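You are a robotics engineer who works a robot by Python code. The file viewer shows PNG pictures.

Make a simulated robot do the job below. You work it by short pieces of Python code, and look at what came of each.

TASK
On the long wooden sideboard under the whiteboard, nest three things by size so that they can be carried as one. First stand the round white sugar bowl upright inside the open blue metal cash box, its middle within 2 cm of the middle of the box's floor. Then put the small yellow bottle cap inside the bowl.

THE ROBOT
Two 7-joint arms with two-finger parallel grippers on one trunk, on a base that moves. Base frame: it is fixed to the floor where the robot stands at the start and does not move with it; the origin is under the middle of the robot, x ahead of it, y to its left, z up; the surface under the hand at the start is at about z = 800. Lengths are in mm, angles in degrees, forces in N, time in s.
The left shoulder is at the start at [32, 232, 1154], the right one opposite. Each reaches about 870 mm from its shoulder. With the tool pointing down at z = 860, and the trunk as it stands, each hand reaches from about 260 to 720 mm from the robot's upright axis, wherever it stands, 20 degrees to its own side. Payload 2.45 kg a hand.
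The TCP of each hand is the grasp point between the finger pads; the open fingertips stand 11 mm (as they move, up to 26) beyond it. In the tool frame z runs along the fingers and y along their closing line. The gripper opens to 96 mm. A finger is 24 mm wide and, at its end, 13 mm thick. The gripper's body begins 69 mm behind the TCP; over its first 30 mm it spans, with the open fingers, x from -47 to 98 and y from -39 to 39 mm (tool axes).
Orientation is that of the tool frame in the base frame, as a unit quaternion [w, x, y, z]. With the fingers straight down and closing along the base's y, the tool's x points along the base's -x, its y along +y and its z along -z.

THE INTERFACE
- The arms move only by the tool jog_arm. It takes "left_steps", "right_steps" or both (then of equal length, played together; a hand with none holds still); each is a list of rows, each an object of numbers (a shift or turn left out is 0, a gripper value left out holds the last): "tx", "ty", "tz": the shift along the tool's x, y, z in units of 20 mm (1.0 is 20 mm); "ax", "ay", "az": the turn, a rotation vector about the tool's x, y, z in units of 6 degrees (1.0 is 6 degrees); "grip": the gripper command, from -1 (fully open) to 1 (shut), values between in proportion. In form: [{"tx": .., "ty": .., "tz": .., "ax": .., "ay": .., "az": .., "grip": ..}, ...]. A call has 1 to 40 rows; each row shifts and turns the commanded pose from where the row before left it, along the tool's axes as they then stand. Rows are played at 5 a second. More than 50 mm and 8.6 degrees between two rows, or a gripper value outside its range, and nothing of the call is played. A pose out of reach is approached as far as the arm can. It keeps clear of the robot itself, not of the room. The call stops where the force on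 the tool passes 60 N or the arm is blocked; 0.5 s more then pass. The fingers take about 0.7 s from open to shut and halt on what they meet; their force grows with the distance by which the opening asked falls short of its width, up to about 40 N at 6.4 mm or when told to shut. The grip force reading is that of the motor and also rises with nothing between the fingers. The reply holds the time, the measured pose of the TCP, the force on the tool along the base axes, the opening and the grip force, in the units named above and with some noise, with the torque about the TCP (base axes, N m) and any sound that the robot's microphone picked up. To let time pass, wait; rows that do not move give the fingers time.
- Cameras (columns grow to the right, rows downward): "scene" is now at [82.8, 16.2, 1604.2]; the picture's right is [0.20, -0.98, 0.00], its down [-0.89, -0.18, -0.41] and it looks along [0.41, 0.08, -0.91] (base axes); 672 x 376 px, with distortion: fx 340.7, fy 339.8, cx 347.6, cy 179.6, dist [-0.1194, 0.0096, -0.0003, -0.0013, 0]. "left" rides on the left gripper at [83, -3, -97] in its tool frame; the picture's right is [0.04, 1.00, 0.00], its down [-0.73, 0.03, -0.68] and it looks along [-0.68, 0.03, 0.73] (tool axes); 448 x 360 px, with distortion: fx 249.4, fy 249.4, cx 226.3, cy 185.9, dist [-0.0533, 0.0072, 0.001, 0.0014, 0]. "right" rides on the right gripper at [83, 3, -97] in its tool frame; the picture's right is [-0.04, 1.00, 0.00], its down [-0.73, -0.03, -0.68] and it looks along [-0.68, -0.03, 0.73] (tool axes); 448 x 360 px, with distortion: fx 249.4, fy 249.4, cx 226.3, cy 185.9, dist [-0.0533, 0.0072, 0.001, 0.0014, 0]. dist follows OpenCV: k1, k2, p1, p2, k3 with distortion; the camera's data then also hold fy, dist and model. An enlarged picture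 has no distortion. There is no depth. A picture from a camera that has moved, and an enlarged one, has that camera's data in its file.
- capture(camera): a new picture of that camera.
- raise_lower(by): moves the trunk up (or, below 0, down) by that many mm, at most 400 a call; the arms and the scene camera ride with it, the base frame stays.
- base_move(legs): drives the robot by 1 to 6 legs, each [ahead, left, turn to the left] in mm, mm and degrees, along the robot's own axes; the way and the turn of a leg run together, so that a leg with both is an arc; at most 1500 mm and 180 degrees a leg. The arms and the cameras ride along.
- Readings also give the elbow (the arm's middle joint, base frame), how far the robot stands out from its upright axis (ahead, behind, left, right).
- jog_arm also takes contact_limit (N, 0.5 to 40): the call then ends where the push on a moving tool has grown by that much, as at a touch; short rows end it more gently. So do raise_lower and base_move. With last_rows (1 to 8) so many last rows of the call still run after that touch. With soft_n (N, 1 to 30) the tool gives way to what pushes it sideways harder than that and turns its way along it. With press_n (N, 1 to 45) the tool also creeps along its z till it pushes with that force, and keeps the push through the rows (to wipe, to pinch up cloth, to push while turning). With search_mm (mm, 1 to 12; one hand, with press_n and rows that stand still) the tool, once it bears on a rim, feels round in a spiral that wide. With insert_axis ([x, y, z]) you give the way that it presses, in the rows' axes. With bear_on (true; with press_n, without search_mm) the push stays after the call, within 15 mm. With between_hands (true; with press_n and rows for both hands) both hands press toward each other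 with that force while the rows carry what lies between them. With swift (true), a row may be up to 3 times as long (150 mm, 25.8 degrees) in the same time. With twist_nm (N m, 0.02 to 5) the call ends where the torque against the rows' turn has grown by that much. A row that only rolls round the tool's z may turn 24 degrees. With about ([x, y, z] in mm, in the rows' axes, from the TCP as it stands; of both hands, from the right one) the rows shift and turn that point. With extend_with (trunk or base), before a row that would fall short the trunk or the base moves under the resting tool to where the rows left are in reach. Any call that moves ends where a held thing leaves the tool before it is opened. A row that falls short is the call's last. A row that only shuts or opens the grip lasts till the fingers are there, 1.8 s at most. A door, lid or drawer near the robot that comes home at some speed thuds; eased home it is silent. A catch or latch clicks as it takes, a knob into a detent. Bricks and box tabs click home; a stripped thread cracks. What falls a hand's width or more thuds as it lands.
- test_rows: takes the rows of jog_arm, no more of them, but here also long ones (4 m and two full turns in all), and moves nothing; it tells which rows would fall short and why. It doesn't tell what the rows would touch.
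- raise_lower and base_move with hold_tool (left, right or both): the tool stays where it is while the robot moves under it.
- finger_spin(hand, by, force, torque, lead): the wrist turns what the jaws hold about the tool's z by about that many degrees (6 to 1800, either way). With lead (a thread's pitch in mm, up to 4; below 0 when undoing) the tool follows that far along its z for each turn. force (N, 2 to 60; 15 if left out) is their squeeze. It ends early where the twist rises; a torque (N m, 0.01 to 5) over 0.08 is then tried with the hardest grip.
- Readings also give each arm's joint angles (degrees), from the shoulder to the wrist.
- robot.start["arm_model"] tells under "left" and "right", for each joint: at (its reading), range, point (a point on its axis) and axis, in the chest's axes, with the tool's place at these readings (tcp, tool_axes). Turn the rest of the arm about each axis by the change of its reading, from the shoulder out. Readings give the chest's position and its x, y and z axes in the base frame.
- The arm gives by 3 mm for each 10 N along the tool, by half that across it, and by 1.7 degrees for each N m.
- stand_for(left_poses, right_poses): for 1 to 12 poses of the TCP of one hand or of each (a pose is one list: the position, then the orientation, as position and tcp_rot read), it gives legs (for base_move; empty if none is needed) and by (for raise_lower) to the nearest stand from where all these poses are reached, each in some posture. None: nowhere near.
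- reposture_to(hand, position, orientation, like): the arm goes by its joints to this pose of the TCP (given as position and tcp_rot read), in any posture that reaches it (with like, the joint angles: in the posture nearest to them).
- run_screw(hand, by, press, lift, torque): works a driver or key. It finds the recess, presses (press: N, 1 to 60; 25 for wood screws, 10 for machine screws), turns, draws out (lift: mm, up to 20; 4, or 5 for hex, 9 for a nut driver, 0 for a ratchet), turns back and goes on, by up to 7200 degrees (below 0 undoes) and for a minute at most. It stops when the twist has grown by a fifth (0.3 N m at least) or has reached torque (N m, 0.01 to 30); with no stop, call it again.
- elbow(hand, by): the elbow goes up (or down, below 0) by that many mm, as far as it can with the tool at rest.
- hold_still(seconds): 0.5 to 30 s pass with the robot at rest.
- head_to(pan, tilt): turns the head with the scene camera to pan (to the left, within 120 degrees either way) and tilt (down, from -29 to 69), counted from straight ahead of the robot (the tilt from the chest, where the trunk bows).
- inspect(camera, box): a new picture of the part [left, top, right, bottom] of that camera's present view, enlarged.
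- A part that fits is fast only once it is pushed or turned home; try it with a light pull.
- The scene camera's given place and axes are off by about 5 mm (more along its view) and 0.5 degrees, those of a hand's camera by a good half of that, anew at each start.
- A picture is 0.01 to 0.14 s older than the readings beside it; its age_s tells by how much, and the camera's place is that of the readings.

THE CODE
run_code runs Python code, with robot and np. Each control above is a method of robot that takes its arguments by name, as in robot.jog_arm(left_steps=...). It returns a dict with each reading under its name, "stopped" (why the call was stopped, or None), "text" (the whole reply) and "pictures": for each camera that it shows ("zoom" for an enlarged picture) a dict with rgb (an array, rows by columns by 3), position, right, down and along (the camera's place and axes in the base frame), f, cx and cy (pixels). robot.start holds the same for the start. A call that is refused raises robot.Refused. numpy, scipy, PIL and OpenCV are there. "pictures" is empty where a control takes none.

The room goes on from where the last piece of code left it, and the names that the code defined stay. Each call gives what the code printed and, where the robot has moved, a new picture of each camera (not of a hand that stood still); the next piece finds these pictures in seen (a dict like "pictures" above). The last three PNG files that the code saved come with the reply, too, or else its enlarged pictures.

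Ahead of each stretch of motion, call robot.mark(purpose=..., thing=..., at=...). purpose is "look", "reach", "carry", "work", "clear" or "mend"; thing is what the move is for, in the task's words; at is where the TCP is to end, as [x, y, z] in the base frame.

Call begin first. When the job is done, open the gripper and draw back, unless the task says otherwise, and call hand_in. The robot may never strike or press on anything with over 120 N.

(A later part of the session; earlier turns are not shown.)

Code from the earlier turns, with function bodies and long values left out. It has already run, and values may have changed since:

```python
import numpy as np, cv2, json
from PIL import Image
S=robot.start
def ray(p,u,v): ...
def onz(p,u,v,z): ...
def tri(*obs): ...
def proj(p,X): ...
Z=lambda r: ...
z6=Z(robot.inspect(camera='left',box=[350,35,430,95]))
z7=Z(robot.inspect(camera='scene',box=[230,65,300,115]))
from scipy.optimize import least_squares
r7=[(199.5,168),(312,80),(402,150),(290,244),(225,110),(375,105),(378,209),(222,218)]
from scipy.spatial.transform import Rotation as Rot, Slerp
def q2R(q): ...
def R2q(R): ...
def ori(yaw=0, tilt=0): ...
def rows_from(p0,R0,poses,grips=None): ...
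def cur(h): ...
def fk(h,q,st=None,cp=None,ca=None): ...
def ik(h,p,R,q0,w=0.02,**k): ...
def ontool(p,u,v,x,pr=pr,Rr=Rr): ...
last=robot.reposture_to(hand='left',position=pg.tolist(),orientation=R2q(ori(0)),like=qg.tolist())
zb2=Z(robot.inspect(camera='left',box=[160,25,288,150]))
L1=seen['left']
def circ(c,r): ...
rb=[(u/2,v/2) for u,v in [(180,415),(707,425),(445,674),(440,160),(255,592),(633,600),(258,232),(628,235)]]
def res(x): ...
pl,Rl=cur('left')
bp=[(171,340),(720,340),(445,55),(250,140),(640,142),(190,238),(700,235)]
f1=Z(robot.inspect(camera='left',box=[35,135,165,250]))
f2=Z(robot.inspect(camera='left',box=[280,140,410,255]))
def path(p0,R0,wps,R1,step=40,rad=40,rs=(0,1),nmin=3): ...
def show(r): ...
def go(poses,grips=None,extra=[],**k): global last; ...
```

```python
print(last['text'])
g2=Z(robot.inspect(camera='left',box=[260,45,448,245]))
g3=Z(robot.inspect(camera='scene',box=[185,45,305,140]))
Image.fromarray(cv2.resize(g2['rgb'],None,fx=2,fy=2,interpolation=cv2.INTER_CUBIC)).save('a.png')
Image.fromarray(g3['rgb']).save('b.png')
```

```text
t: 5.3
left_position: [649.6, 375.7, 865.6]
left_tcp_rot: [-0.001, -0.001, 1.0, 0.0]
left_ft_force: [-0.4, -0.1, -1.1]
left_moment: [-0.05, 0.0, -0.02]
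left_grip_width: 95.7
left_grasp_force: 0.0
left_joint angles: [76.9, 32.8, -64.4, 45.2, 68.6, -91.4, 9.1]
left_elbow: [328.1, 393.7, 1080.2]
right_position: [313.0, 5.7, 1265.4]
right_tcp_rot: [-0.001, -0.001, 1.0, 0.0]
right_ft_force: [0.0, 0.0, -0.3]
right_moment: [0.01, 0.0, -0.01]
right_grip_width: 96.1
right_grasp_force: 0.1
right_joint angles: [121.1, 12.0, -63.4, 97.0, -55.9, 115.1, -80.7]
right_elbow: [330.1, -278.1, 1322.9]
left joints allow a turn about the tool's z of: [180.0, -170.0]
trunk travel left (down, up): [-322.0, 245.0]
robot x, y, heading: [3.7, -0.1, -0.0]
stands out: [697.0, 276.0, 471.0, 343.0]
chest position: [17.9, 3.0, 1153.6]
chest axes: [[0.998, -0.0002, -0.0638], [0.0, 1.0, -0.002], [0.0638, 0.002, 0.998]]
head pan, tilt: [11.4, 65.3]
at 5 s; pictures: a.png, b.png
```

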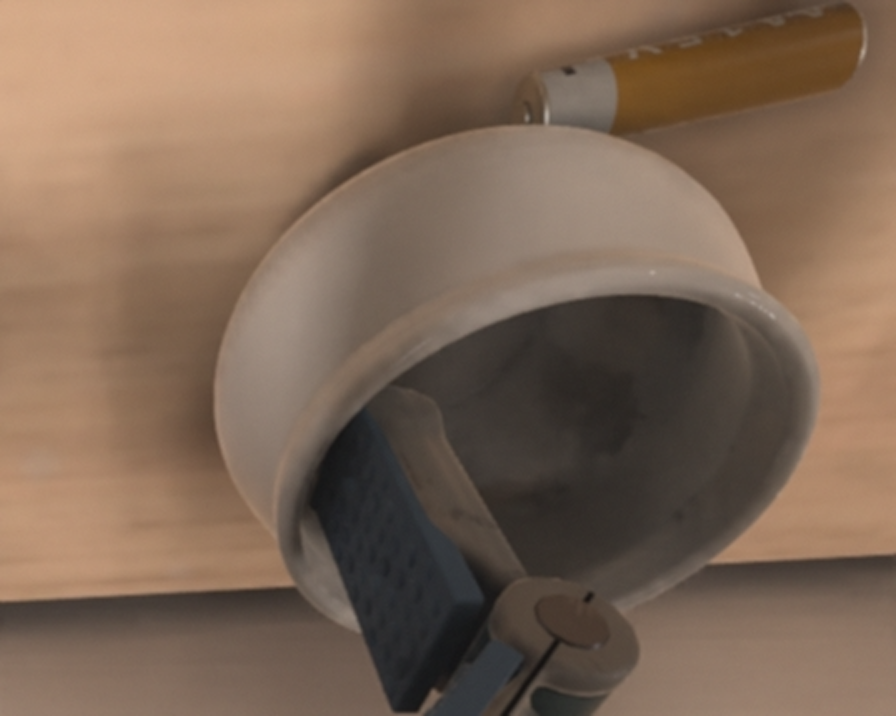

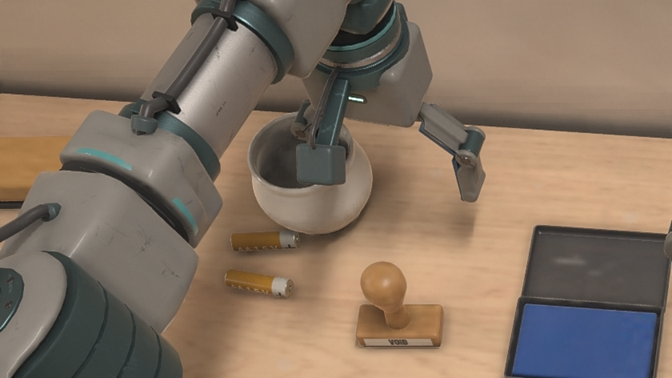

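```python
rn=[(u/2,v/2) for u,v in [(275,520),(821,385),(360,633),(760,288),(770,500),(680,578),(300,595),(300,425),(620,258),(450,297)]]
def fitc(obs,z,r=None,x0=(650,447)):
    def res(x): return [np.linalg.norm(onz(p,u,v,z)[:2]-x[:2])-(r or x[2]) for p,pts in obs for u,v in pts]
    s=least_squares(res,[*x0,38]);return s.x,s.fun
print(fitc([(g2,rn)],861))
print(fitc([(g2,[(u/2,v/2) for u,v in [(214,400),(530,125),(270,245),(400,153),(680,170),(750,260),(240,497)]])],831))
print(fitc([(g3,[(248,160),(262,125),(285,114),(258,184),(285,194),(354,150)])],861))
print('old scene',fitc([(z7,r7)],861,x0=(650,377)))
print('battery before',onz(L1,332,41,810),'after',onz(g2,614/2,95/2,810))
print('eraser',onz(L1,435,103,802))
# camera offset from the fingers' known place
def fixcam(p,R,off=(3.5,2.7,0.5)):
    q=dict(p);q['position']=np.array(p['position'])+R.apply(off);return q
pl,Rl=cur('left')
print('fixed',fitc([(fixcam(g2,Rl),rn)],860), fitc([(fixcam(zb2,Rl),rb)],860,x0=(650,377)))
```

```text
(array([655.6, 454.1,  40.9]), array([-0.8, -0.1, -0.2, -0.9,  0.1,  0.7, -0.3,  0.7, -0.4,  1.1]))
(array([654.4, 453.2,  46.5]), array([-1.4, -0.6,  1.4,  0.8, -1.8,  1.3,  0.2]))
(array([652.5, 456. ,  39.9]), array([-1.3,  1.1, -0.4,  0.7,  0.1, -0.1]))
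old scene (array([649.3, 379. ,  39.2]), array([-0.8,  0.6, -0. ,  0.6,  1.1, -1.3,  0.6, -0.8]))
battery before [612.5 472.2 810. ] after [609.9 471.3 810. ]
eraser [667.4 611.7 802. ]
fixed (array([652.5, 457.2,  41.1]), array([-0.8, -0.1, -0.2, -0.9,  0.1,  0.7, -0.3,  0.7, -0.4,  1.1])) (array([650. , 377.8,  39.8]), array([ 0. , -0.2,  0.1,  0.1, -0.3,  0.2,  0.1, -0.1]))
at 5 s; pictures: none, as the robot has not moved
```

```python
robot.mark(purpose='mend',thing='round white sugar bowl',at=[651,455,866])
go(path(*cur('left'),[[650,390,892],[651,455,894],[651,455,866]],ori(0),step=28,rad=[20,18]))
g1=Z(robot.inspect(camera='left',box=[100,60,350,260]))
```

```text
stopped None
t 7.5
left_position [653.6, 456.8, 867.3]
left_tcp_rot [-0.002, 0.004, 1.0, -0.004]
left_ft_force [0.3, 0.7, 0.2]
left_moment [0.0, 0.02, -0.03]
left_grip_width 95.9
left_grasp_force 0.1
left_joint angles [81.7, 28.7, -63.2, 20.9, 66.9, -87.7, -10.2]
left_elbow [341.9, 374.6, 1101.9]
["left joints allow a turn about the tool's z of: [160.0, -190.0]"]
at 7 s; pictures: scene, left, 032_zoom.png
```

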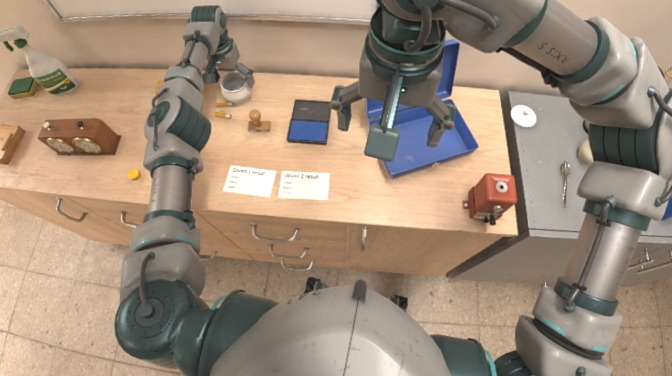

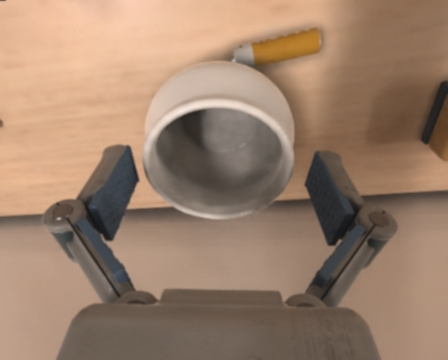

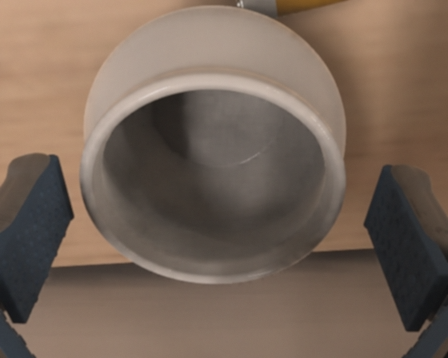

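```python
pl,Rl=cur('left')
rg=[(79.5,178),(346,185),(212,284),(213,72),(120,252),(303,256),(115,108),(312,113)]
for z in (860,862,864):
    x,f=fitc([(fixcam(g1,Rl),rg)],z);print(z,x,f,Rl.inv().apply([x[0],x[1],831]-pl))
print(robot.test_rows(left_steps=rows_from(pl,Rl,[([651,455,835],ori(0))]))['text'])
print(robot.test_rows(left_steps=rows_from(pl,Rl,[([651,455,835],ori(0,5))]))['text'])
for t in (0,3,5,8):
    print(t,ik('left',np.array([651,455,834.]),ori(0,t),np.array(last['left_joint angles'])))
```

```text
860 [652.8 456.3  40.1] [ 0.2  0.4  0.2  0.4  0.  -0.4 -0.5 -0.3] [ 0.7 -0.2 36.3]
862 [651.2 456.3  39.3] [ 0.2  0.4  0.2  0.4  0.  -0.4 -0.5 -0.3] [ 2.3 -0.2 36.3]
864 [649.5 456.4  38.5] [ 0.2  0.4  0.2  0.4  0.  -0.4 -0.4 -0.3] [ 3.9 -0.2 36.3]
every row is in reach
every row is in reach
0 (array([ 80.6,  24.1, -63.4,  10.6,  67.1, -82.1, -14.7]), np.float64(1.969583835185503))
3 (array([ 76.3,  31.8, -62.2,  27.9,  67.4, -82.5,  -6.7]), np.float64(0.006213642794563991))
5 (array([ 74.5,  34.8, -61.7,  34.3,  67.6, -81.5,  -3.8]), np.float64(0.008610555629815159))
8 (array([ 72.2,  38.1, -60.8,  41.4,  67.6, -79.5,  -0.6]), np.float64(0.010231541346435754))
at 7 s; pictures: scene
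```

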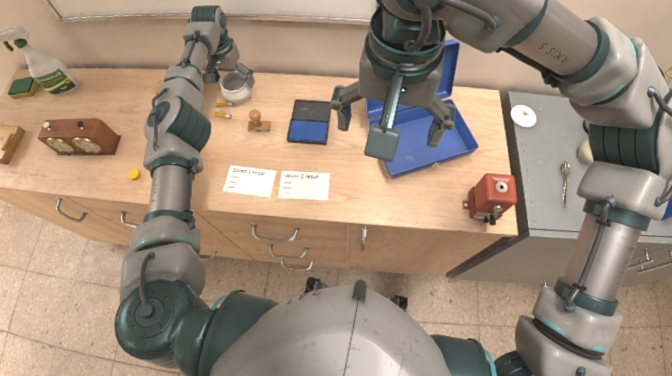

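```python
G=lambda w:1-2*w/96
robot.mark(purpose='reach',thing='round white sugar bowl',at=[651,456,829])
go(path(*cur('left'),[[651.5,456.3,829]],ori(0,6),step=12),contact_limit=8)
if last['stopped'] is None:
    last=robot.jog_arm(left_steps=[{'grip':G(83)},{}]);show(last)
```

```text
stopped None
t 9.7
left_position [649.6, 455.7, 828.5]
left_tcp_rot [0.054, -0.004, 0.998, 0.005]
left_ft_force [-0.1, 0.6, 0.7]
left_moment [-0.01, -0.01, -0.03]
left_grip_width 95.9
left_grasp_force 0.1
left_joint angles [73.5, 38.3, -64.5, 41.4, 69.6, -80.1, 0.7]
left_elbow [309.5, 421.1, 1071.7]
["left joints allow a turn about the tool's z of: [170.0, -170.0]"]
stopped None
t 10.7
left_position [648.5, 456.1, 829.9]
left_tcp_rot [0.053, -0.003, 0.999, 0.004]
left_ft_force [1.0, -0.7, 1.1]
left_moment [0.06, -0.02, 0.01]
left_grip_width 87.5
left_grasp_force 23.9
left_joint angles [73.5, 38.2, -64.4, 41.2, 69.6, -80.3, 0.4]
left_elbow [309.5, 421.1, 1071.7]
["left joints allow a turn about the tool's z of: [170.0, -170.0]"]
at 11 s; pictures: scene, left
```

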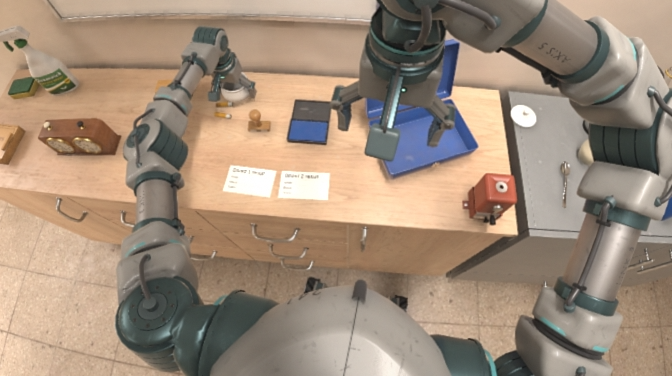

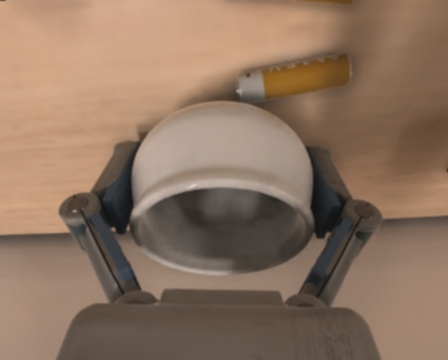

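```python
held0=Z(robot.inspect(camera='left',box=[100,85,350,285]));pl0,Rl0=cur('left')
poses=path(*cur('left'),[[647,456,940],[505,100,935],[530,-40,925],[590,-90,902]],ori(15,6),step=42,rad=[50,90,50],rs=(0.2,0.95))
print(len(poses));print(np.array([p for p,R in poses]))
print(robot.test_rows(left_steps=rows_from(*cur('left'),poses))['text'])
```

```text
20
[[648.4 456.1 836.7]
 [648.1 456.1 857. ]
 [647.7 456.  890.8]
 [642.3 443.8 927.9]
 [628.1 408.7 939.3]
 [613.1 371.  938.8]
 [598.  333.3 938.3]
 [583.  295.6 937.7]
 [568.  257.9 937.2]
 [552.9 220.2 936.7]
 [537.9 182.5 936.2]
 [524.9 144.  935.4]
 [516.6 104.4 934.1]
 [514.2  63.9 932.2]
 [518.6  23.7 929.6]
 [527.8 -15.6 925.9]
 [547.1 -50.3 918.5]
 [570.1 -73.4 909.6]
 [585.  -85.8 903.9]
 [590.  -90.  902. ]]
every row is in reach
at 11 s; pictures: scene, 040_zoom.png
```

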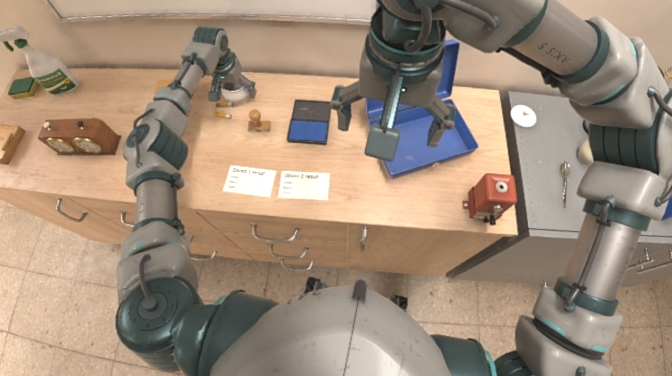

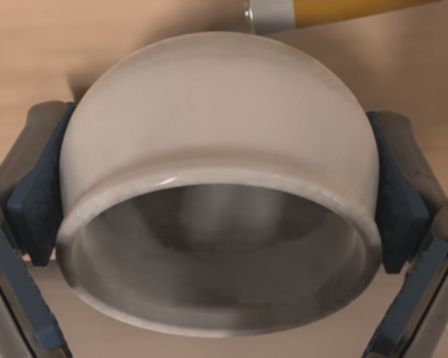

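```python
robot.mark(purpose='carry',thing='round white sugar bowl',at=[591,-91,832])
go(poses)
held1=Z(robot.inspect(camera='left',box=[100,85,350,285]))
rr=Z(robot.inspect(camera='right',box=[115,90,305,260]))
ss=Z(robot.inspect(camera='scene',box=[360,90,490,185]))
```

```text
stopped None
t 15.9
left_position [587.5, -90.5, 899.5]
left_tcp_rot [0.053, -0.127, 0.99, 0.007]
left_ft_force [-0.1, -0.6, -2.6]
left_moment [-0.01, -0.01, 0.02]
left_grip_width 87.5
left_grasp_force 23.6
left_joint angles [81.0, -8.6, -73.9, 50.5, 63.1, -93.3, 70.6]
left_elbow [360.3, 152.3, 1090.4]
["left joints allow a turn about the tool's z of: [240.0, -110.0]"]
at 16 s; pictures: scene, left, 044_zoom.png, 045_zoom.png, 046_zoom.png
```

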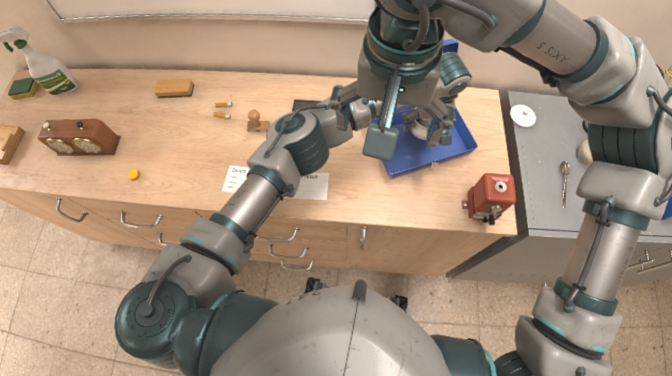

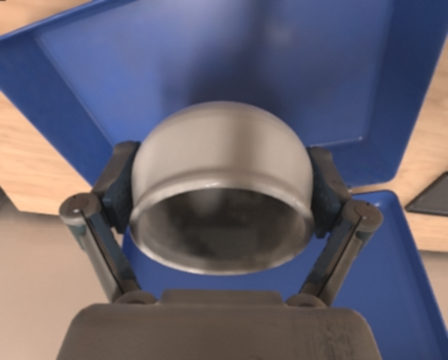

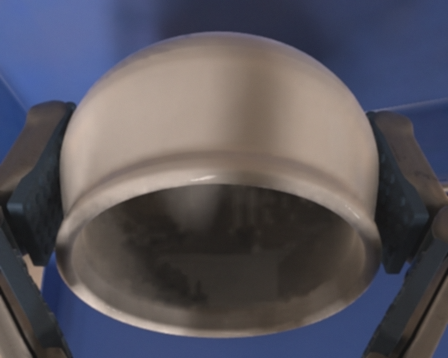

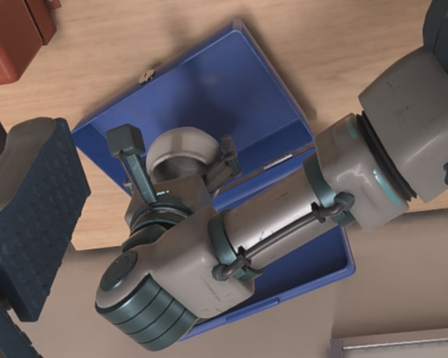

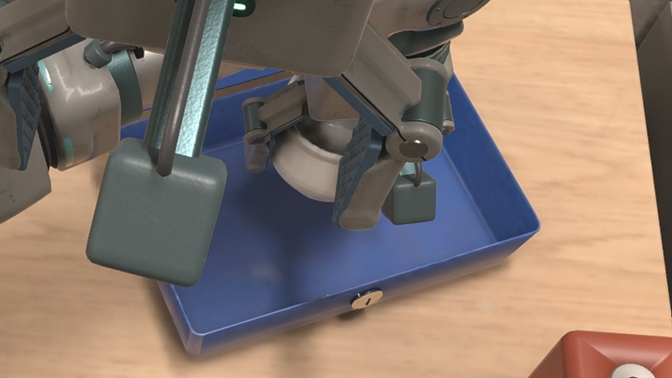

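```python
pl,Rl=cur('left');L2=fixcam(seen['left'],Rl)
a=onz(L2,36,39,802);b=onz(L2,362,140,802);print(a,b,(a+b)/2)
print([onz(L2,u,v,802) for u,v in[(110,145),(392,0),(320,143),(130,0)]])
print('rim backL',onz(L2,395,181,850))
rh=[(54,255),(382,268),(215,337),(215,168),(100,310),(335,316),(105,196),(335,205)]
for z in (929,931,933): print(fitc([(fixcam(held1,Rl),rh)],z,x0=(590,-90)))
```

```text
[ 587.7 -225.9  802. ] [595.8  48.  802. ] [591.8 -88.9 802. ]
[array([ 672.8, -178.2,  802. ]), array([497.8,  -7.5, 802. ]), array([611.2,  12.2, 802. ]), array([ 546.7, -162.6,  802. ])]
rim backL [596.2  61.1 850. ]
(array([595.5, -86.3,  41.9]), array([ 0.6,  0.5, -0.8,  1. , -0.1,  0.8, -0.4, -1.6]))
(array([592. , -87.3,  40.4]), array([ 0.5,  0.5, -0.8,  1. , -0.1,  0.8, -0.4, -1.6]))
(array([588.5, -88.3,  39. ]), array([ 0.5,  0.5, -0.7,  1. , -0.1,  0.8, -0.4, -1.5]))
at 16 s; pictures: none, as the robot has not moved
```

```python
go(path(*cur('left'),[[590.5,-91.5,840]],ori(15,6),step=25))
if last['stopped'] is None:
    p,R=cur('left')
    go([(p+[0,0,-1.8*i],R) for i in range(1,9)],contact_limit=3)
```

```text
stopped None
t 17.4
left_position [592.4, -93.3, 842.2]
left_tcp_rot [0.052, -0.132, 0.99, 0.007]
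left_ft_force [-0.1, -0.7, -2.9]
left_moment [0.03, 0.0, -0.02]
left_grip_width 87.5
left_grasp_force 23.7
left_joint angles [77.6, -11.0, -77.8, 43.1, 62.6, -86.3, 68.1]
left_elbow [354.5, 137.6, 1070.7]
["left joints allow a turn about the tool's z of: [240.0, -110.0]"]
stopped stopped in row 6 (left hand): the force on the tool changed by as much as was asked; the commanded pose now lies on the row's line, as far along as the tool got
t 19.2
left_position [591.9, -92.6, 833.3]
left_tcp_rot [0.052, -0.132, 0.99, 0.007]
left_ft_force [0.2, -0.2, -2.1]
left_moment [0.01, 0.0, -0.02]
left_grip_width 87.5
left_grasp_force 23.8
left_joint angles [76.9, -11.1, -77.9, 42.7, 62.2, -85.7, 67.9]
left_elbow [352.1, 135.8, 1065.4]
["left joints allow a turn about the tool's z of: [240.0, -110.0]", "stopped in row 6 (left hand): the force on the tool changed by as much as was asked; the commanded pose now lies on the row's line, as far along as the tool got"]
at 19 s; pictures: scene, left
```

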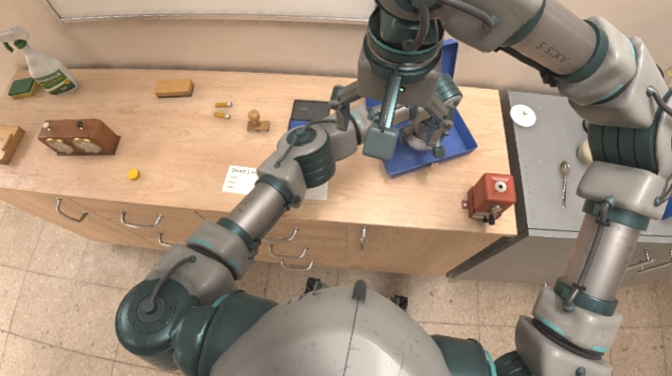

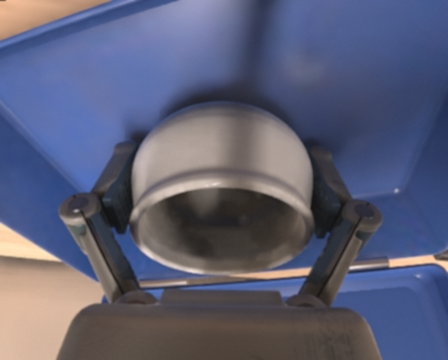

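```python
robot.mark(purpose='clear',thing='round white sugar bowl',at=[592,-92,885])
p,R=cur('left');bowl_tcp=p.copy()
go([(p+[0,0,-1],R),(p+[0,0,-1],R)],grips=[None,-1])
rel=Z(robot.inspect(camera='left',box=[100,85,350,285]));prel,Rrel=cur('left')
if last['stopped'] is None and last['left_grip_width']>94:
    poses=path(*cur('left'),[[prel[0],prel[1],925],[515,-10,935],[400,450,935],[338,654,905]],ori(20,0),step=42,rad=[40,60,100],rs=(0.15,0.9))
    grips=[None if p[1]<100 else G(96-41*min(1,(p[1]-100)/300)) for p,R in poses]
    t=robot.test_rows(left_steps=rows_from(*cur('left'),poses,grips))['text'];print(t)
    if 'every row' in t:
        robot.mark(purpose='reach',thing='small yellow bottle cap',at=[338,654,831])
        go(poses,grips)
        c1=Z(robot.inspect(camera='left',box=[180,55,270,130]))
        rr=Z(robot.inspect(camera='right',box=[130,95,260,200]))
```

```text
stopped None
t 20.1
left_position [592.5, -92.1, 832.2]
left_tcp_rot [0.051, -0.132, 0.99, 0.008]
left_ft_force [0.0, 0.2, -0.8]
left_moment [-0.02, -0.01, -0.01]
left_grip_width 96.0
left_grasp_force 0.0
left_joint angles [76.8, -11.2, -77.9, 42.5, 62.1, -85.6, 67.9]
left_elbow [352.0, 135.2, 1063.1]
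["left joints allow a turn about the tool's z of: [240.0, -110.0]"]
every row is in reach
stopped None
t 25.3
left_position [337.0, 656.8, 900.7]
left_tcp_rot [0.001, -0.175, 0.985, -0.003]
left_ft_force [0.1, 0.3, 0.4]
left_moment [-0.01, -0.02, 0.04]
left_grip_width 55.2
left_grasp_force 0.0
left_joint angles [63.5, 96.4, -70.8, 87.5, 93.9, -79.4, 11.3]
left_elbow [29.2, 576.4, 1164.4]
["left joints allow a turn about the tool's z of: [180.0, -160.0]"]
at 25 s; pictures: scene, left, 052_zoom.png, 055_zoom.png, 056_zoom.png
```

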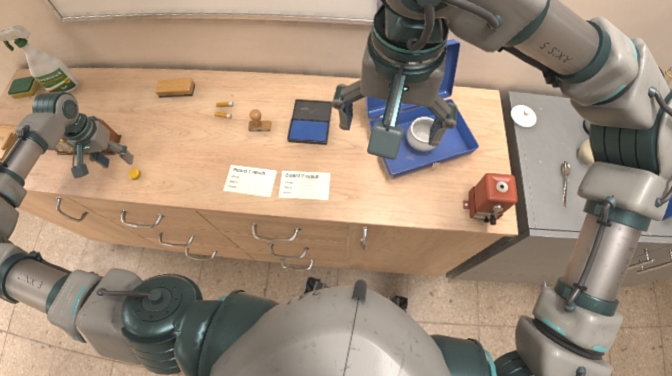

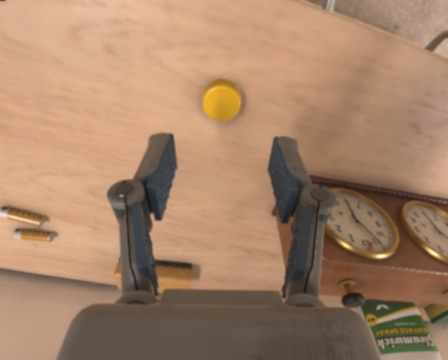

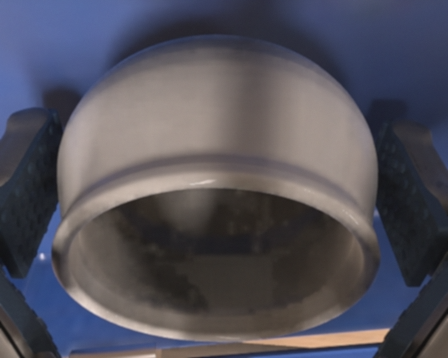

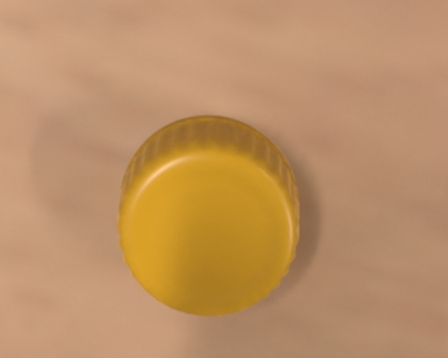

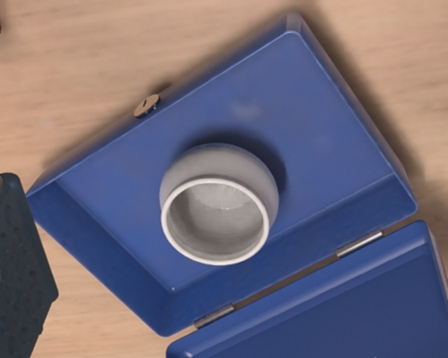

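```python
pl,Rl=cur('left');C1=fixcam(c1,Rl)
print('bowl by right cam',fitc([(rr,[(161,221),(270,222),(215,177),(216,266),(177,190),(254,254),(177,253),(254,190)])],864,x0=(590,-90)))
print('bowl by left cam',fitc([(fixcam(rel,Rrel),[(50,260),(380,273),(213,342),(213,171),(97,315),(332,321),(102,200),(333,209)])],864,x0=(590,-90)))
for z in (811,813,815): print(z,fitc([(C1,[(118,228),(300,228),(208,316),(145,290),(273,290),(208,143)])],z,x0=(338,654)))
print('bottom',fitc([(C1,[(210,114),(150,136),(270,137),(125,175),(295,178)])],800,x0=(338,654)))
L3=fixcam(seen['left'],Rl)
print('tips',ontool(L3,173,134,11,pl,Rl),ontool(L3,274,137,11,pl,Rl),ontool(L3,177,165,-12,pl,Rl),ontool(L3,268,168,-12,pl,Rl))
print('clock',onz(L3,274,210,800),onz(L3,312,177,800))
```

```text
bowl by right cam (array([599.1, -92.8,  40.7]), array([-0.4, -0.4,  0.4,  0.1, -1.8, -1.6,  1.9,  1.8]))
bowl by left cam (array([595.9, -90. ,  40.8]), array([ 0.4,  0.3, -0.4,  1.4, -0.2,  0.7, -0.5, -1.6]))
811 (array([334.5, 653.9,  15.1]), array([ 0.1,  0.2, -0. ,  0. , -0.1, -0.1]))
813 (array([333.7, 653.6,  15. ]), array([ 0.1,  0.2, -0. ,  0. , -0.1, -0.1]))
815 (array([332.8, 653.3,  14.8]), array([ 0.1,  0.2, -0. ,  0. , -0.1, -0.1]))
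bottom (array([334.3, 653.9,  15.4]), array([-0. , -0. ,  0.1,  0. , -0. ]))
tips [ 11.  -28.8  29.6] [11.  30.1 30. ] [-12.  -28.7  29.9] [-12.   30.   29.7]
clock [437.8 761.4 800. ] [377.4 772.3 800. ]
at 25 s; pictures: none, as the robot has not moved
```

```python
R0=q2R(S['left_tcp_rot'])
for off in ((0,2.7,0),(1.5,2.7,1),(3.5,2.7,.5)):
    print(off,tri((fixcam(z6,R0,off),227,178),(fixcam(c1,Rl,off),208.5,229.5)))
f3=Z(robot.inspect(camera='left',box=[135,115,315,235]))
```

```text
(0, 2.7, 0) (array([337.2, 654.9, 811.9]), [0.2, 0.2])
(1.5, 2.7, 1) (array([335.4, 654.2, 811.9]), [0.3, 0.3])
(3.5, 2.7, 0.5) (array([333. , 653.3, 813.7]), [0.3, 0.3])
at 25 s; pictures: 058_zoom.png
```

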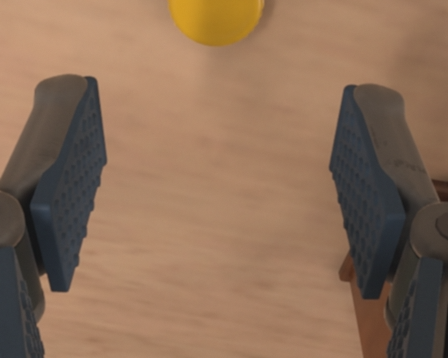

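```python
OFF=(1.5,2.7,1)
F=fixcam(f3,Rl,OFF);print(ontool(F,97,79,11,pl,Rl),ontool(F,344,87,11,pl,Rl),ontool(F,107,163,-11.5,pl,Rl),ontool(F,329,169,-11.5,pl,Rl))
go(path(*cur('left'),[[335.5,654.3,832]],ori(20,0),step=22))
c2=Z(robot.inspect(camera='left',box=[135,95,315,215]))
```

```text
[ 11.  -27.8  26.4] [11.  28.9 26.6] [-11.5 -27.3  24. ] [-11.5  28.6  24.3]
stopped None
t 27.2
left_position [335.3, 655.3, 833.0]
left_tcp_rot [0.0, -0.174, 0.985, 0.001]
left_ft_force [0.4, 0.5, 0.5]
left_moment [0.0, -0.01, -0.01]
left_grip_width 55.2
left_grasp_force 0.0
left_joint angles [58.1, 93.6, -75.8, 85.5, 93.7, -69.2, 11.6]
left_elbow [42.2, 578.2, 1155.9]
["left joints allow a turn about the tool's z of: [180.0, -160.0]"]
at 27 s; pictures: scene, left, 060_zoom.png
```

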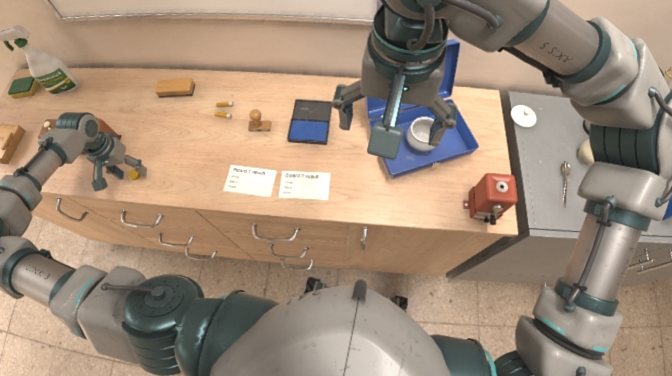

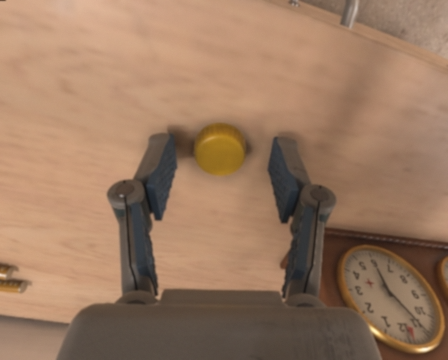

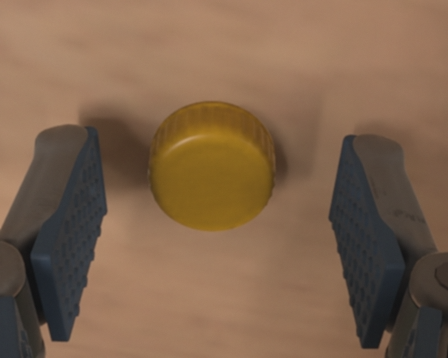

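```python
last=robot.jog_arm(left_steps=[{'tx':0.04,'ty':-0.035,'tz':0.1,'grip':G(48)},{'tx':0.03,'ty':-0.03,'tz':0.075,'grip':G(40)},{'grip':G(25)},{}]);show(last)
c3=Z(robot.inspect(camera='left',box=[135,95,315,215]))
```

```text
stopped None
t 29.8
left_position [334.2, 650.5, 829.5]
left_tcp_rot [0.0, -0.173, 0.985, -0.001]
left_ft_force [0.2, 0.1, -0.2]
left_moment [-0.01, 0.02, 0.0]
left_grip_width 31.8
left_grasp_force 39.0
left_joint angles [57.7, 93.8, -76.0, 86.5, 93.7, -68.3, 12.3]
left_elbow [42.3, 575.7, 1156.3]
["left joints allow a turn about the tool's z of: [180.0, -160.0]"]
at 30 s; pictures: scene, left, 063_zoom.png
```

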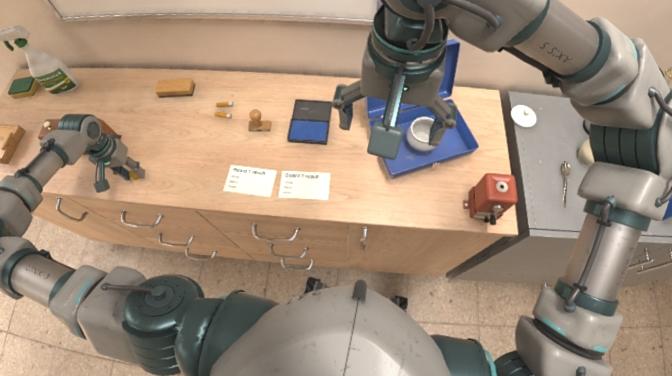

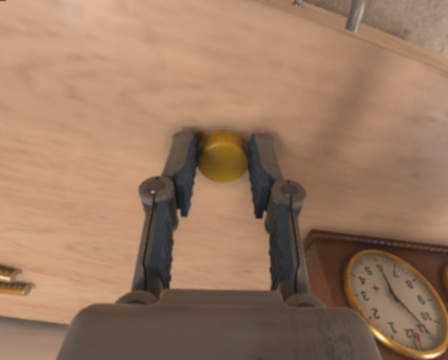

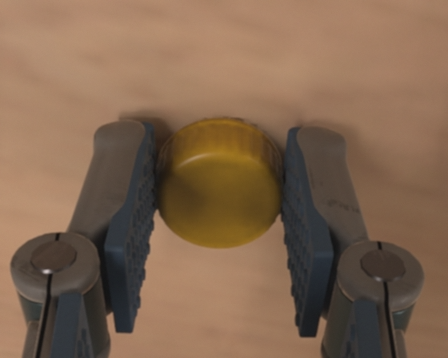

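```python
p,R=cur('left')
poses=path(p,R,[[p[0]+3,p[1]-5,915],[450,250,945],[515,-10,945],[595,-90,932],[595,-90,908]],ori(15,3),step=42,rad=[55,100,50,20],rs=(0.15,0.9))
t=robot.test_rows(left_steps=rows_from(p,R,poses+[([595,-90,850],ori(15,3))]))['text'];print(t)
if 'every row' in t:
    robot.mark(purpose='carry',thing='small yellow bottle cap',at=[595,-90,852])
    go(poses)
    d1=Z(robot.inspect(camera='left',box=[115,40,335,215]))
```

```text
every row is in reach
stopped None
t 35.9
left_position [593.6, -89.7, 905.9]
left_tcp_rot [0.026, -0.13, 0.991, 0.006]
left_ft_force [-0.3, 0.3, 0.3]
left_moment [-0.02, -0.01, 0.02]
left_grip_width 31.8
left_grasp_force 37.8
left_joint angles [84.8, -10.7, -78.6, 42.8, 71.8, -91.4, 67.0]
left_elbow [360.5, 139.0, 1108.9]
["left joints allow a turn about the tool's z of: [240.0, -110.0]"]
at 36 s; pictures: scene, left, 067_zoom.png
```

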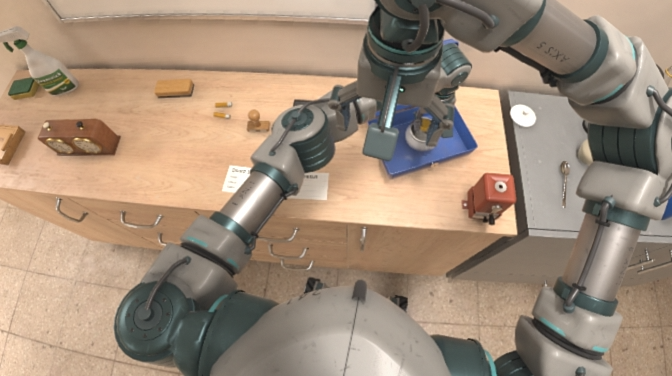

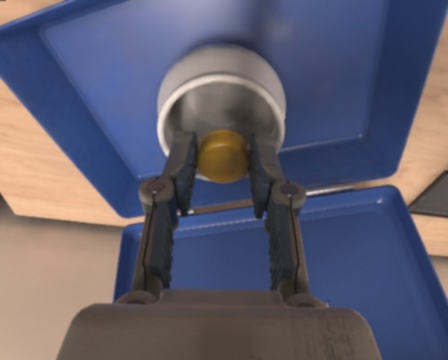

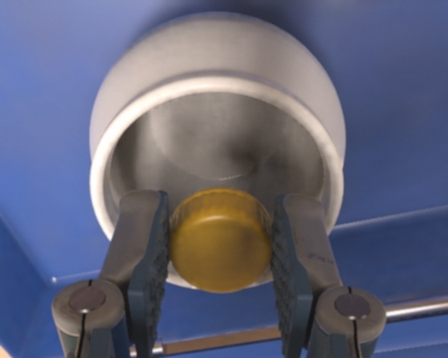

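```python
pl,Rl=cur('left');D=fixcam(d1,Rl,OFF)
ro=[(89,182),(344,188),(217,71),(122,110),(314,114),(108,238),(329,234),(185,286),(258,284)]
ri=[(108,182),(326,186),(217,92),(140,117),(295,120)]
for z in (862,864,866): print(z,fitc([(D,ro)],z,x0=(590,-90))[0],fitc([(D,ri)],z-2,x0=(590,-90))[0])
print('tip',pl+Rl.apply([0,0,25]))
print('knuckle',ontool(D,87,298,14,pl,Rl),ontool(D,352,305,14,pl,Rl),'outer',ontool(D,52,305,11,pl,Rl),ontool(D,386,312,11,pl,Rl))
print('finger outer',ontool(D,119,203,10,pl,Rl),ontool(D,325,208,10,pl,Rl),ontool(D,100,275,10,pl,Rl),ontool(D,342,284,10,pl,Rl))
L4=fixcam(seen['left'],Rl,OFF);a=onz(L4,39,32,802);b=onz(L4,362,137,802);print('floor mid',(a+b)/2)
```

```text
862 [597.7 -89.4  40.8] [598.3 -89.1  35.5]
864 [596.4 -89.8  40.2] [597.  -89.5  35. ]
866 [595.1 -90.1  39.6] [595.7 -89.9  34.5]
tip [594.8 -89.2 880.9]
knuckle [ 14.  -27.2 -20.8] [ 14.   27.9 -20.7] outer [ 11.  -35.1 -20.1] [ 11.   36.2 -19.4]
finger outer [ 10.  -27.9  22.1] [10.  29.3 23.2] [ 10.  -27.3  -8.7] [10.  28.6 -9.3]
floor mid [593.6 -89.1 802. ]
at 36 s; pictures: none, as the robot has not moved
```

```python
go(path(*cur('left'),[[595.3,-90,892],[596,-90,856]],cur('left')[1],step=8,rad=8),contact_limit=3)
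d2=Z(robot.inspect(camera='left',box=[115,70,335,245]))
```

```text
stopped None
t 38.5
left_position [598.1, -91.4, 856.1]
left_tcp_rot [0.025, -0.129, 0.991, 0.006]
left_ft_force [0.5, -1.3, -0.4]
left_moment [0.03, -0.01, 0.01]
left_grip_width 31.8
left_grasp_force 39.3
left_joint angles [80.9, -13.0, -79.7, 37.0, 69.3, -86.9, 64.2]
left_elbow [352.9, 126.4, 1088.5]
["left joints allow a turn about the tool's z of: [230.0, -110.0]"]
at 38 s; pictures: scene, left, 070_zoom.png
```

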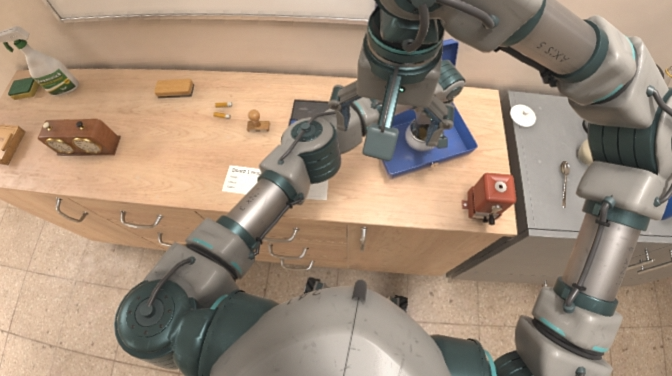

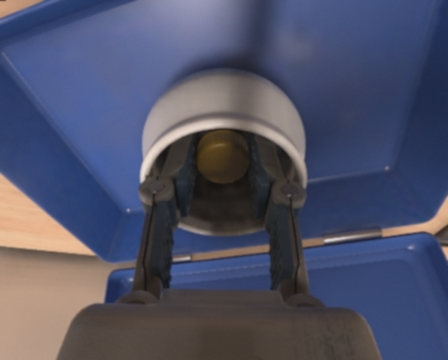

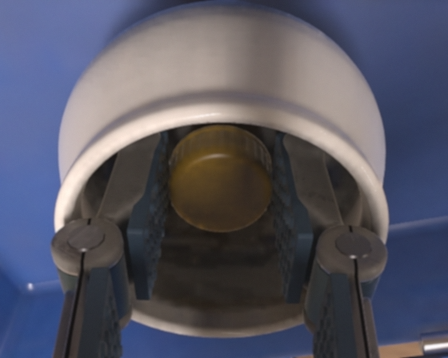

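```python
robot.mark(purpose='clear',thing='small yellow bottle cap',at=[500,-20,985])
last=robot.jog_arm(left_steps=[{'tx':0.05,'ty':0.02,'grip':G(36.3)},{},{}]);show(last)
d3=Z(robot.inspect(camera='left',box=[115,70,335,245]))
```

```text
stopped None
t 39.2
left_position [595.9, -91.7, 856.4]
left_tcp_rot [0.025, -0.129, 0.991, 0.006]
left_ft_force [0.6, -0.8, 0.2]
left_moment [-0.07, -0.02, 0.02]
left_grip_width 34.7
left_grasp_force 0.0
left_joint angles [80.8, -12.8, -79.7, 37.6, 69.2, -86.9, 64.5]
left_elbow [356.2, 125.5, 1085.5]
["left joints allow a turn about the tool's z of: [230.0, -110.0]"]
at 39 s; pictures: scene, left, 073_zoom.png
```

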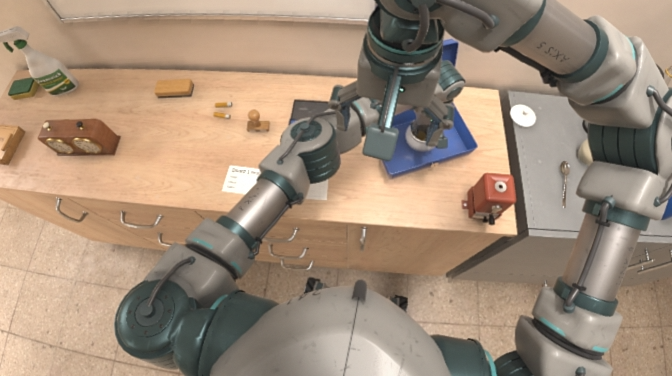

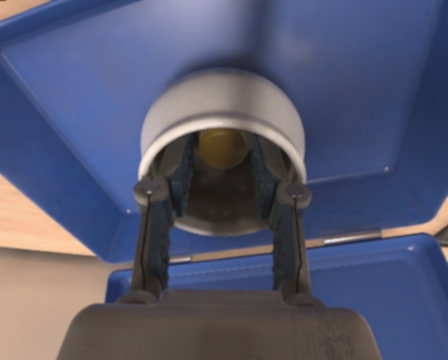

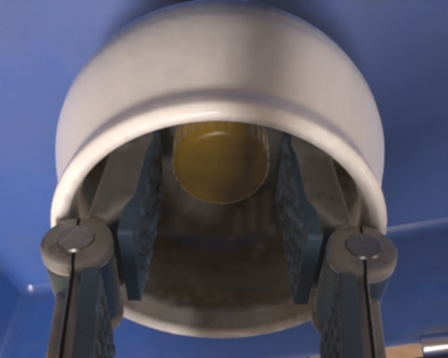

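```python
p,R=cur('left')
poses=path(p,R,[[p[0]-2,p[1],935],[555,-70,1020]],R,step=28,rad=30)
grips=[None if q[2]<935 else -1 for q,_ in poses]
t=robot.test_rows(left_steps=rows_from(p,R,poses,grips))['text'];print(t)
if 'every row' in t:
    go(poses,grips)
    e1=Z(robot.inspect(camera='left',box=[90,0,350,200]))
    e2=Z(robot.inspect(camera='scene',box=[20,50,330,210]))
```

```text
every row is in reach
stopped None
t 41.7
left_position [554.8, -68.1, 1018.2]
left_tcp_rot [0.024, -0.129, 0.991, 0.004]
left_ft_force [0.3, 0.6, -1.7]
left_moment [0.02, -0.03, -0.01]
left_grip_width 40.4
left_grasp_force 0.0
left_joint angles [92.6, -1.8, -74.0, 62.9, 78.7, -103.2, 77.6]
left_elbow [373.5, 194.4, 1159.6]
["left joints allow a turn about the tool's z of: [250.0, -100.0]"]
at 42 s; pictures: scene, left, 077_zoom.png, 078_zoom.png
```

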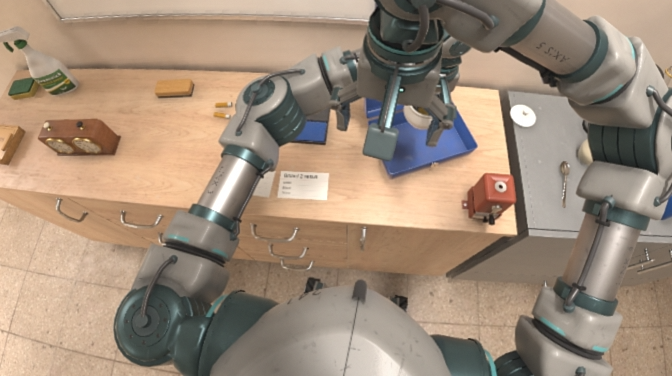

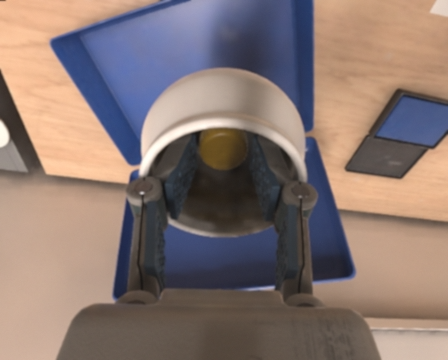

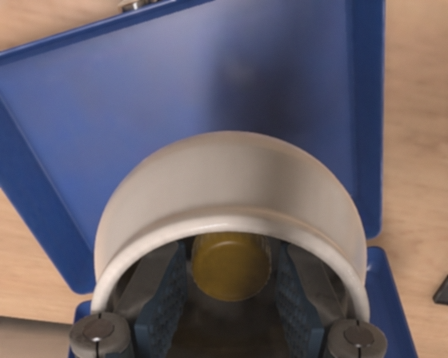

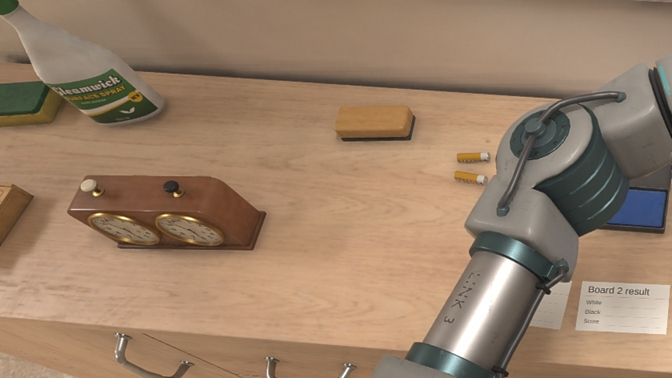

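```python
d4=Z(robot.inspect(camera='left',box=[115,70,335,245]))
Image.fromarray(cv2.resize(np.hstack([(255*(d['rgb']/255.)**0.7).astype(np.uint8) for d in (d2,d3,d4)]),None,fx=1.3,fy=1.3)).save('a.png')
```

```text
at 44 s; pictures: a.png
```

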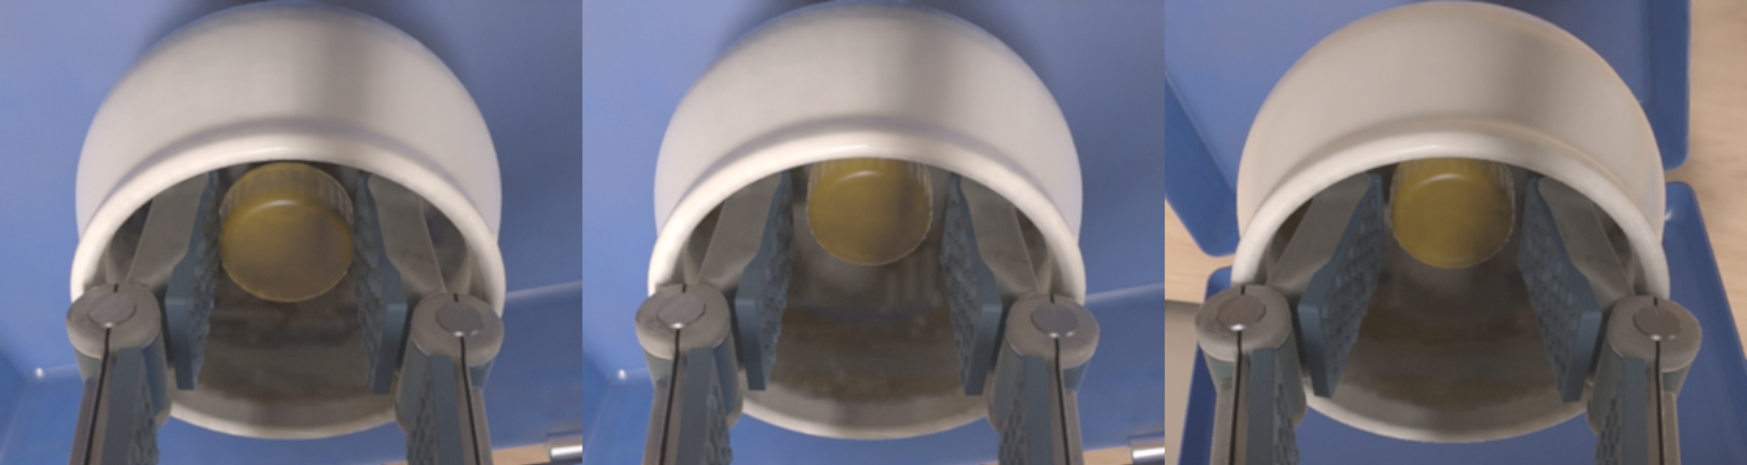

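```python
robot.mark(purpose='mend',thing='round white sugar bowl',at=[594,-90,856])
p,R=cur('left')
go(path(p,R,[[592,-89,925],[593,-89.5,865]],R,step=28,rad=35))
if last['stopped'] is None:
    p,R=cur('left')
    go([(p+[0,0,-1.6*i],R) for i in range(1,10)],contact_limit=4)
```

```text
stopped None
t 46.2
left_position [594.4, -88.8, 864.7]
left_tcp_rot [0.024, -0.129, 0.991, 0.005]
left_ft_force [0.1, -0.5, -2.1]
left_moment [-0.02, 0.0, 0.04]
left_grip_width 41.7
left_grasp_force 0.0
left_joint angles [82.0, -11.3, -81.3, 40.3, 71.6, -87.3, 65.9]
left_elbow [356.9, 135.8, 1092.0]
["left joints allow a turn about the tool's z of: [230.0, -110.0]"]
stopped stopped in row 9 (left hand): the force on the tool changed by as much as was asked; the commanded pose now lies on the row's line, as far along as the tool got
t 48.5
left_position [592.4, -90.4, 856.7]
left_tcp_rot [0.023, -0.129, 0.991, 0.007]
left_ft_force [0.1, 0.3, -0.3]
left_moment [0.01, 0.09, -0.02]
left_grip_width 42.0
left_grasp_force 0.1
left_joint angles [81.2, -11.9, -81.3, 39.3, 71.0, -86.9, 65.4]
left_elbow [355.5, 130.8, 1087.4]
["left joints allow a turn about the tool's z of: [230.0, -110.0]", "stopped in row 9 (left hand): the force on the tool changed by as much as was asked; the commanded pose now lies on the row's line, as far along as the tool got"]
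at 48 s; pictures: scene, left
```

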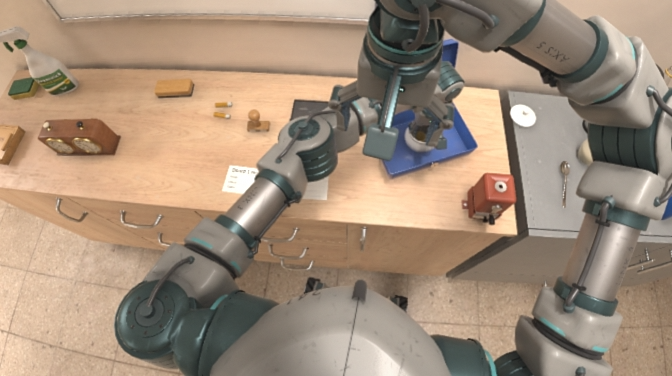

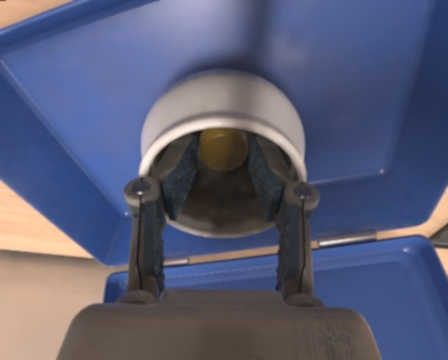

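```python
last=robot.jog_arm(left_steps=[{'grip':G(22)},{}]);show(last)
d5=Z(robot.inspect(camera='left',box=[115,70,335,245]))
```

```text
stopped None
t 51.4
left_position [592.5, -90.4, 856.8]
left_tcp_rot [0.026, -0.132, 0.991, 0.005]
left_ft_force [-0.1, 1.0, 0.1]
left_moment [0.0, -0.02, 0.0]
left_grip_width 21.4
left_grasp_force 0.0
left_joint angles [81.0, -11.4, -81.0, 40.4, 70.3, -86.8, 66.4]
left_elbow [356.2, 133.8, 1087.1]
["left joints allow a turn about the tool's z of: [230.0, -110.0]"]
at 51 s; pictures: scene, left, 085_zoom.png
```

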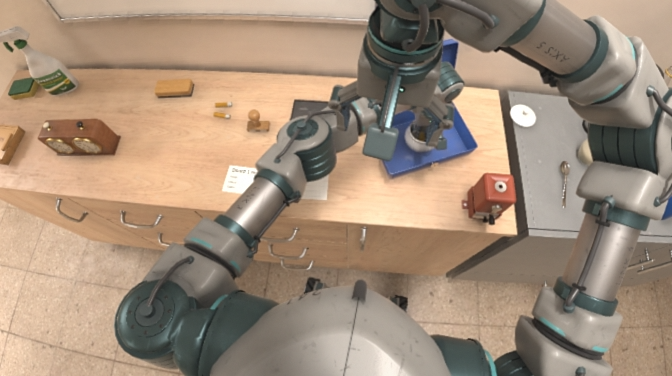

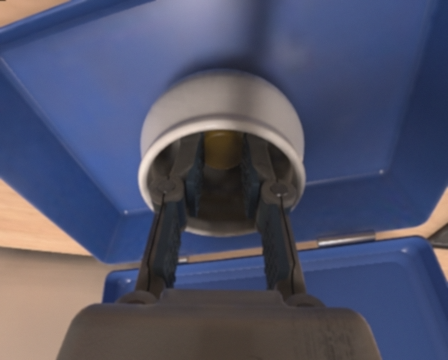

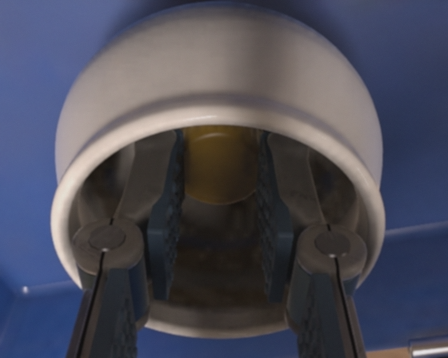

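```python
robot.mark(purpose='clear',thing='round white sugar bowl',at=[565,-80,1020])
p,R=cur('left')
poses=path(p,R,[[p[0]-1,p[1],940],[565,-80,1020]],R,step=28,rad=30)
go(poses,[None if q[2]<945 else -1 for q,_ in poses])
e1=Z(robot.inspect(camera='left',box=[40,0,350,190]))
e2=Z(robot.inspect(camera='left',box=[155,35,275,135]))
e3=Z(robot.inspect(camera='scene',box=[360,90,490,185]))
```

```text
stopped None
t 53.9
left_position [565.6, -80.6, 1019.1]
left_tcp_rot [0.026, -0.132, 0.991, 0.005]
left_ft_force [0.3, -0.7, 0.0]
left_moment [0.04, 0.0, 0.0]
left_grip_width 95.8
left_grasp_force 0.1
left_joint angles [93.1, -5.2, -73.7, 56.7, 77.4, -102.6, 75.1]
left_elbow [371.2, 171.9, 1158.2]
["left joints allow a turn about the tool's z of: [240.0, -100.0]"]
at 54 s; pictures: scene, left, 088_zoom.png, 089_zoom.png, 090_zoom.png
```

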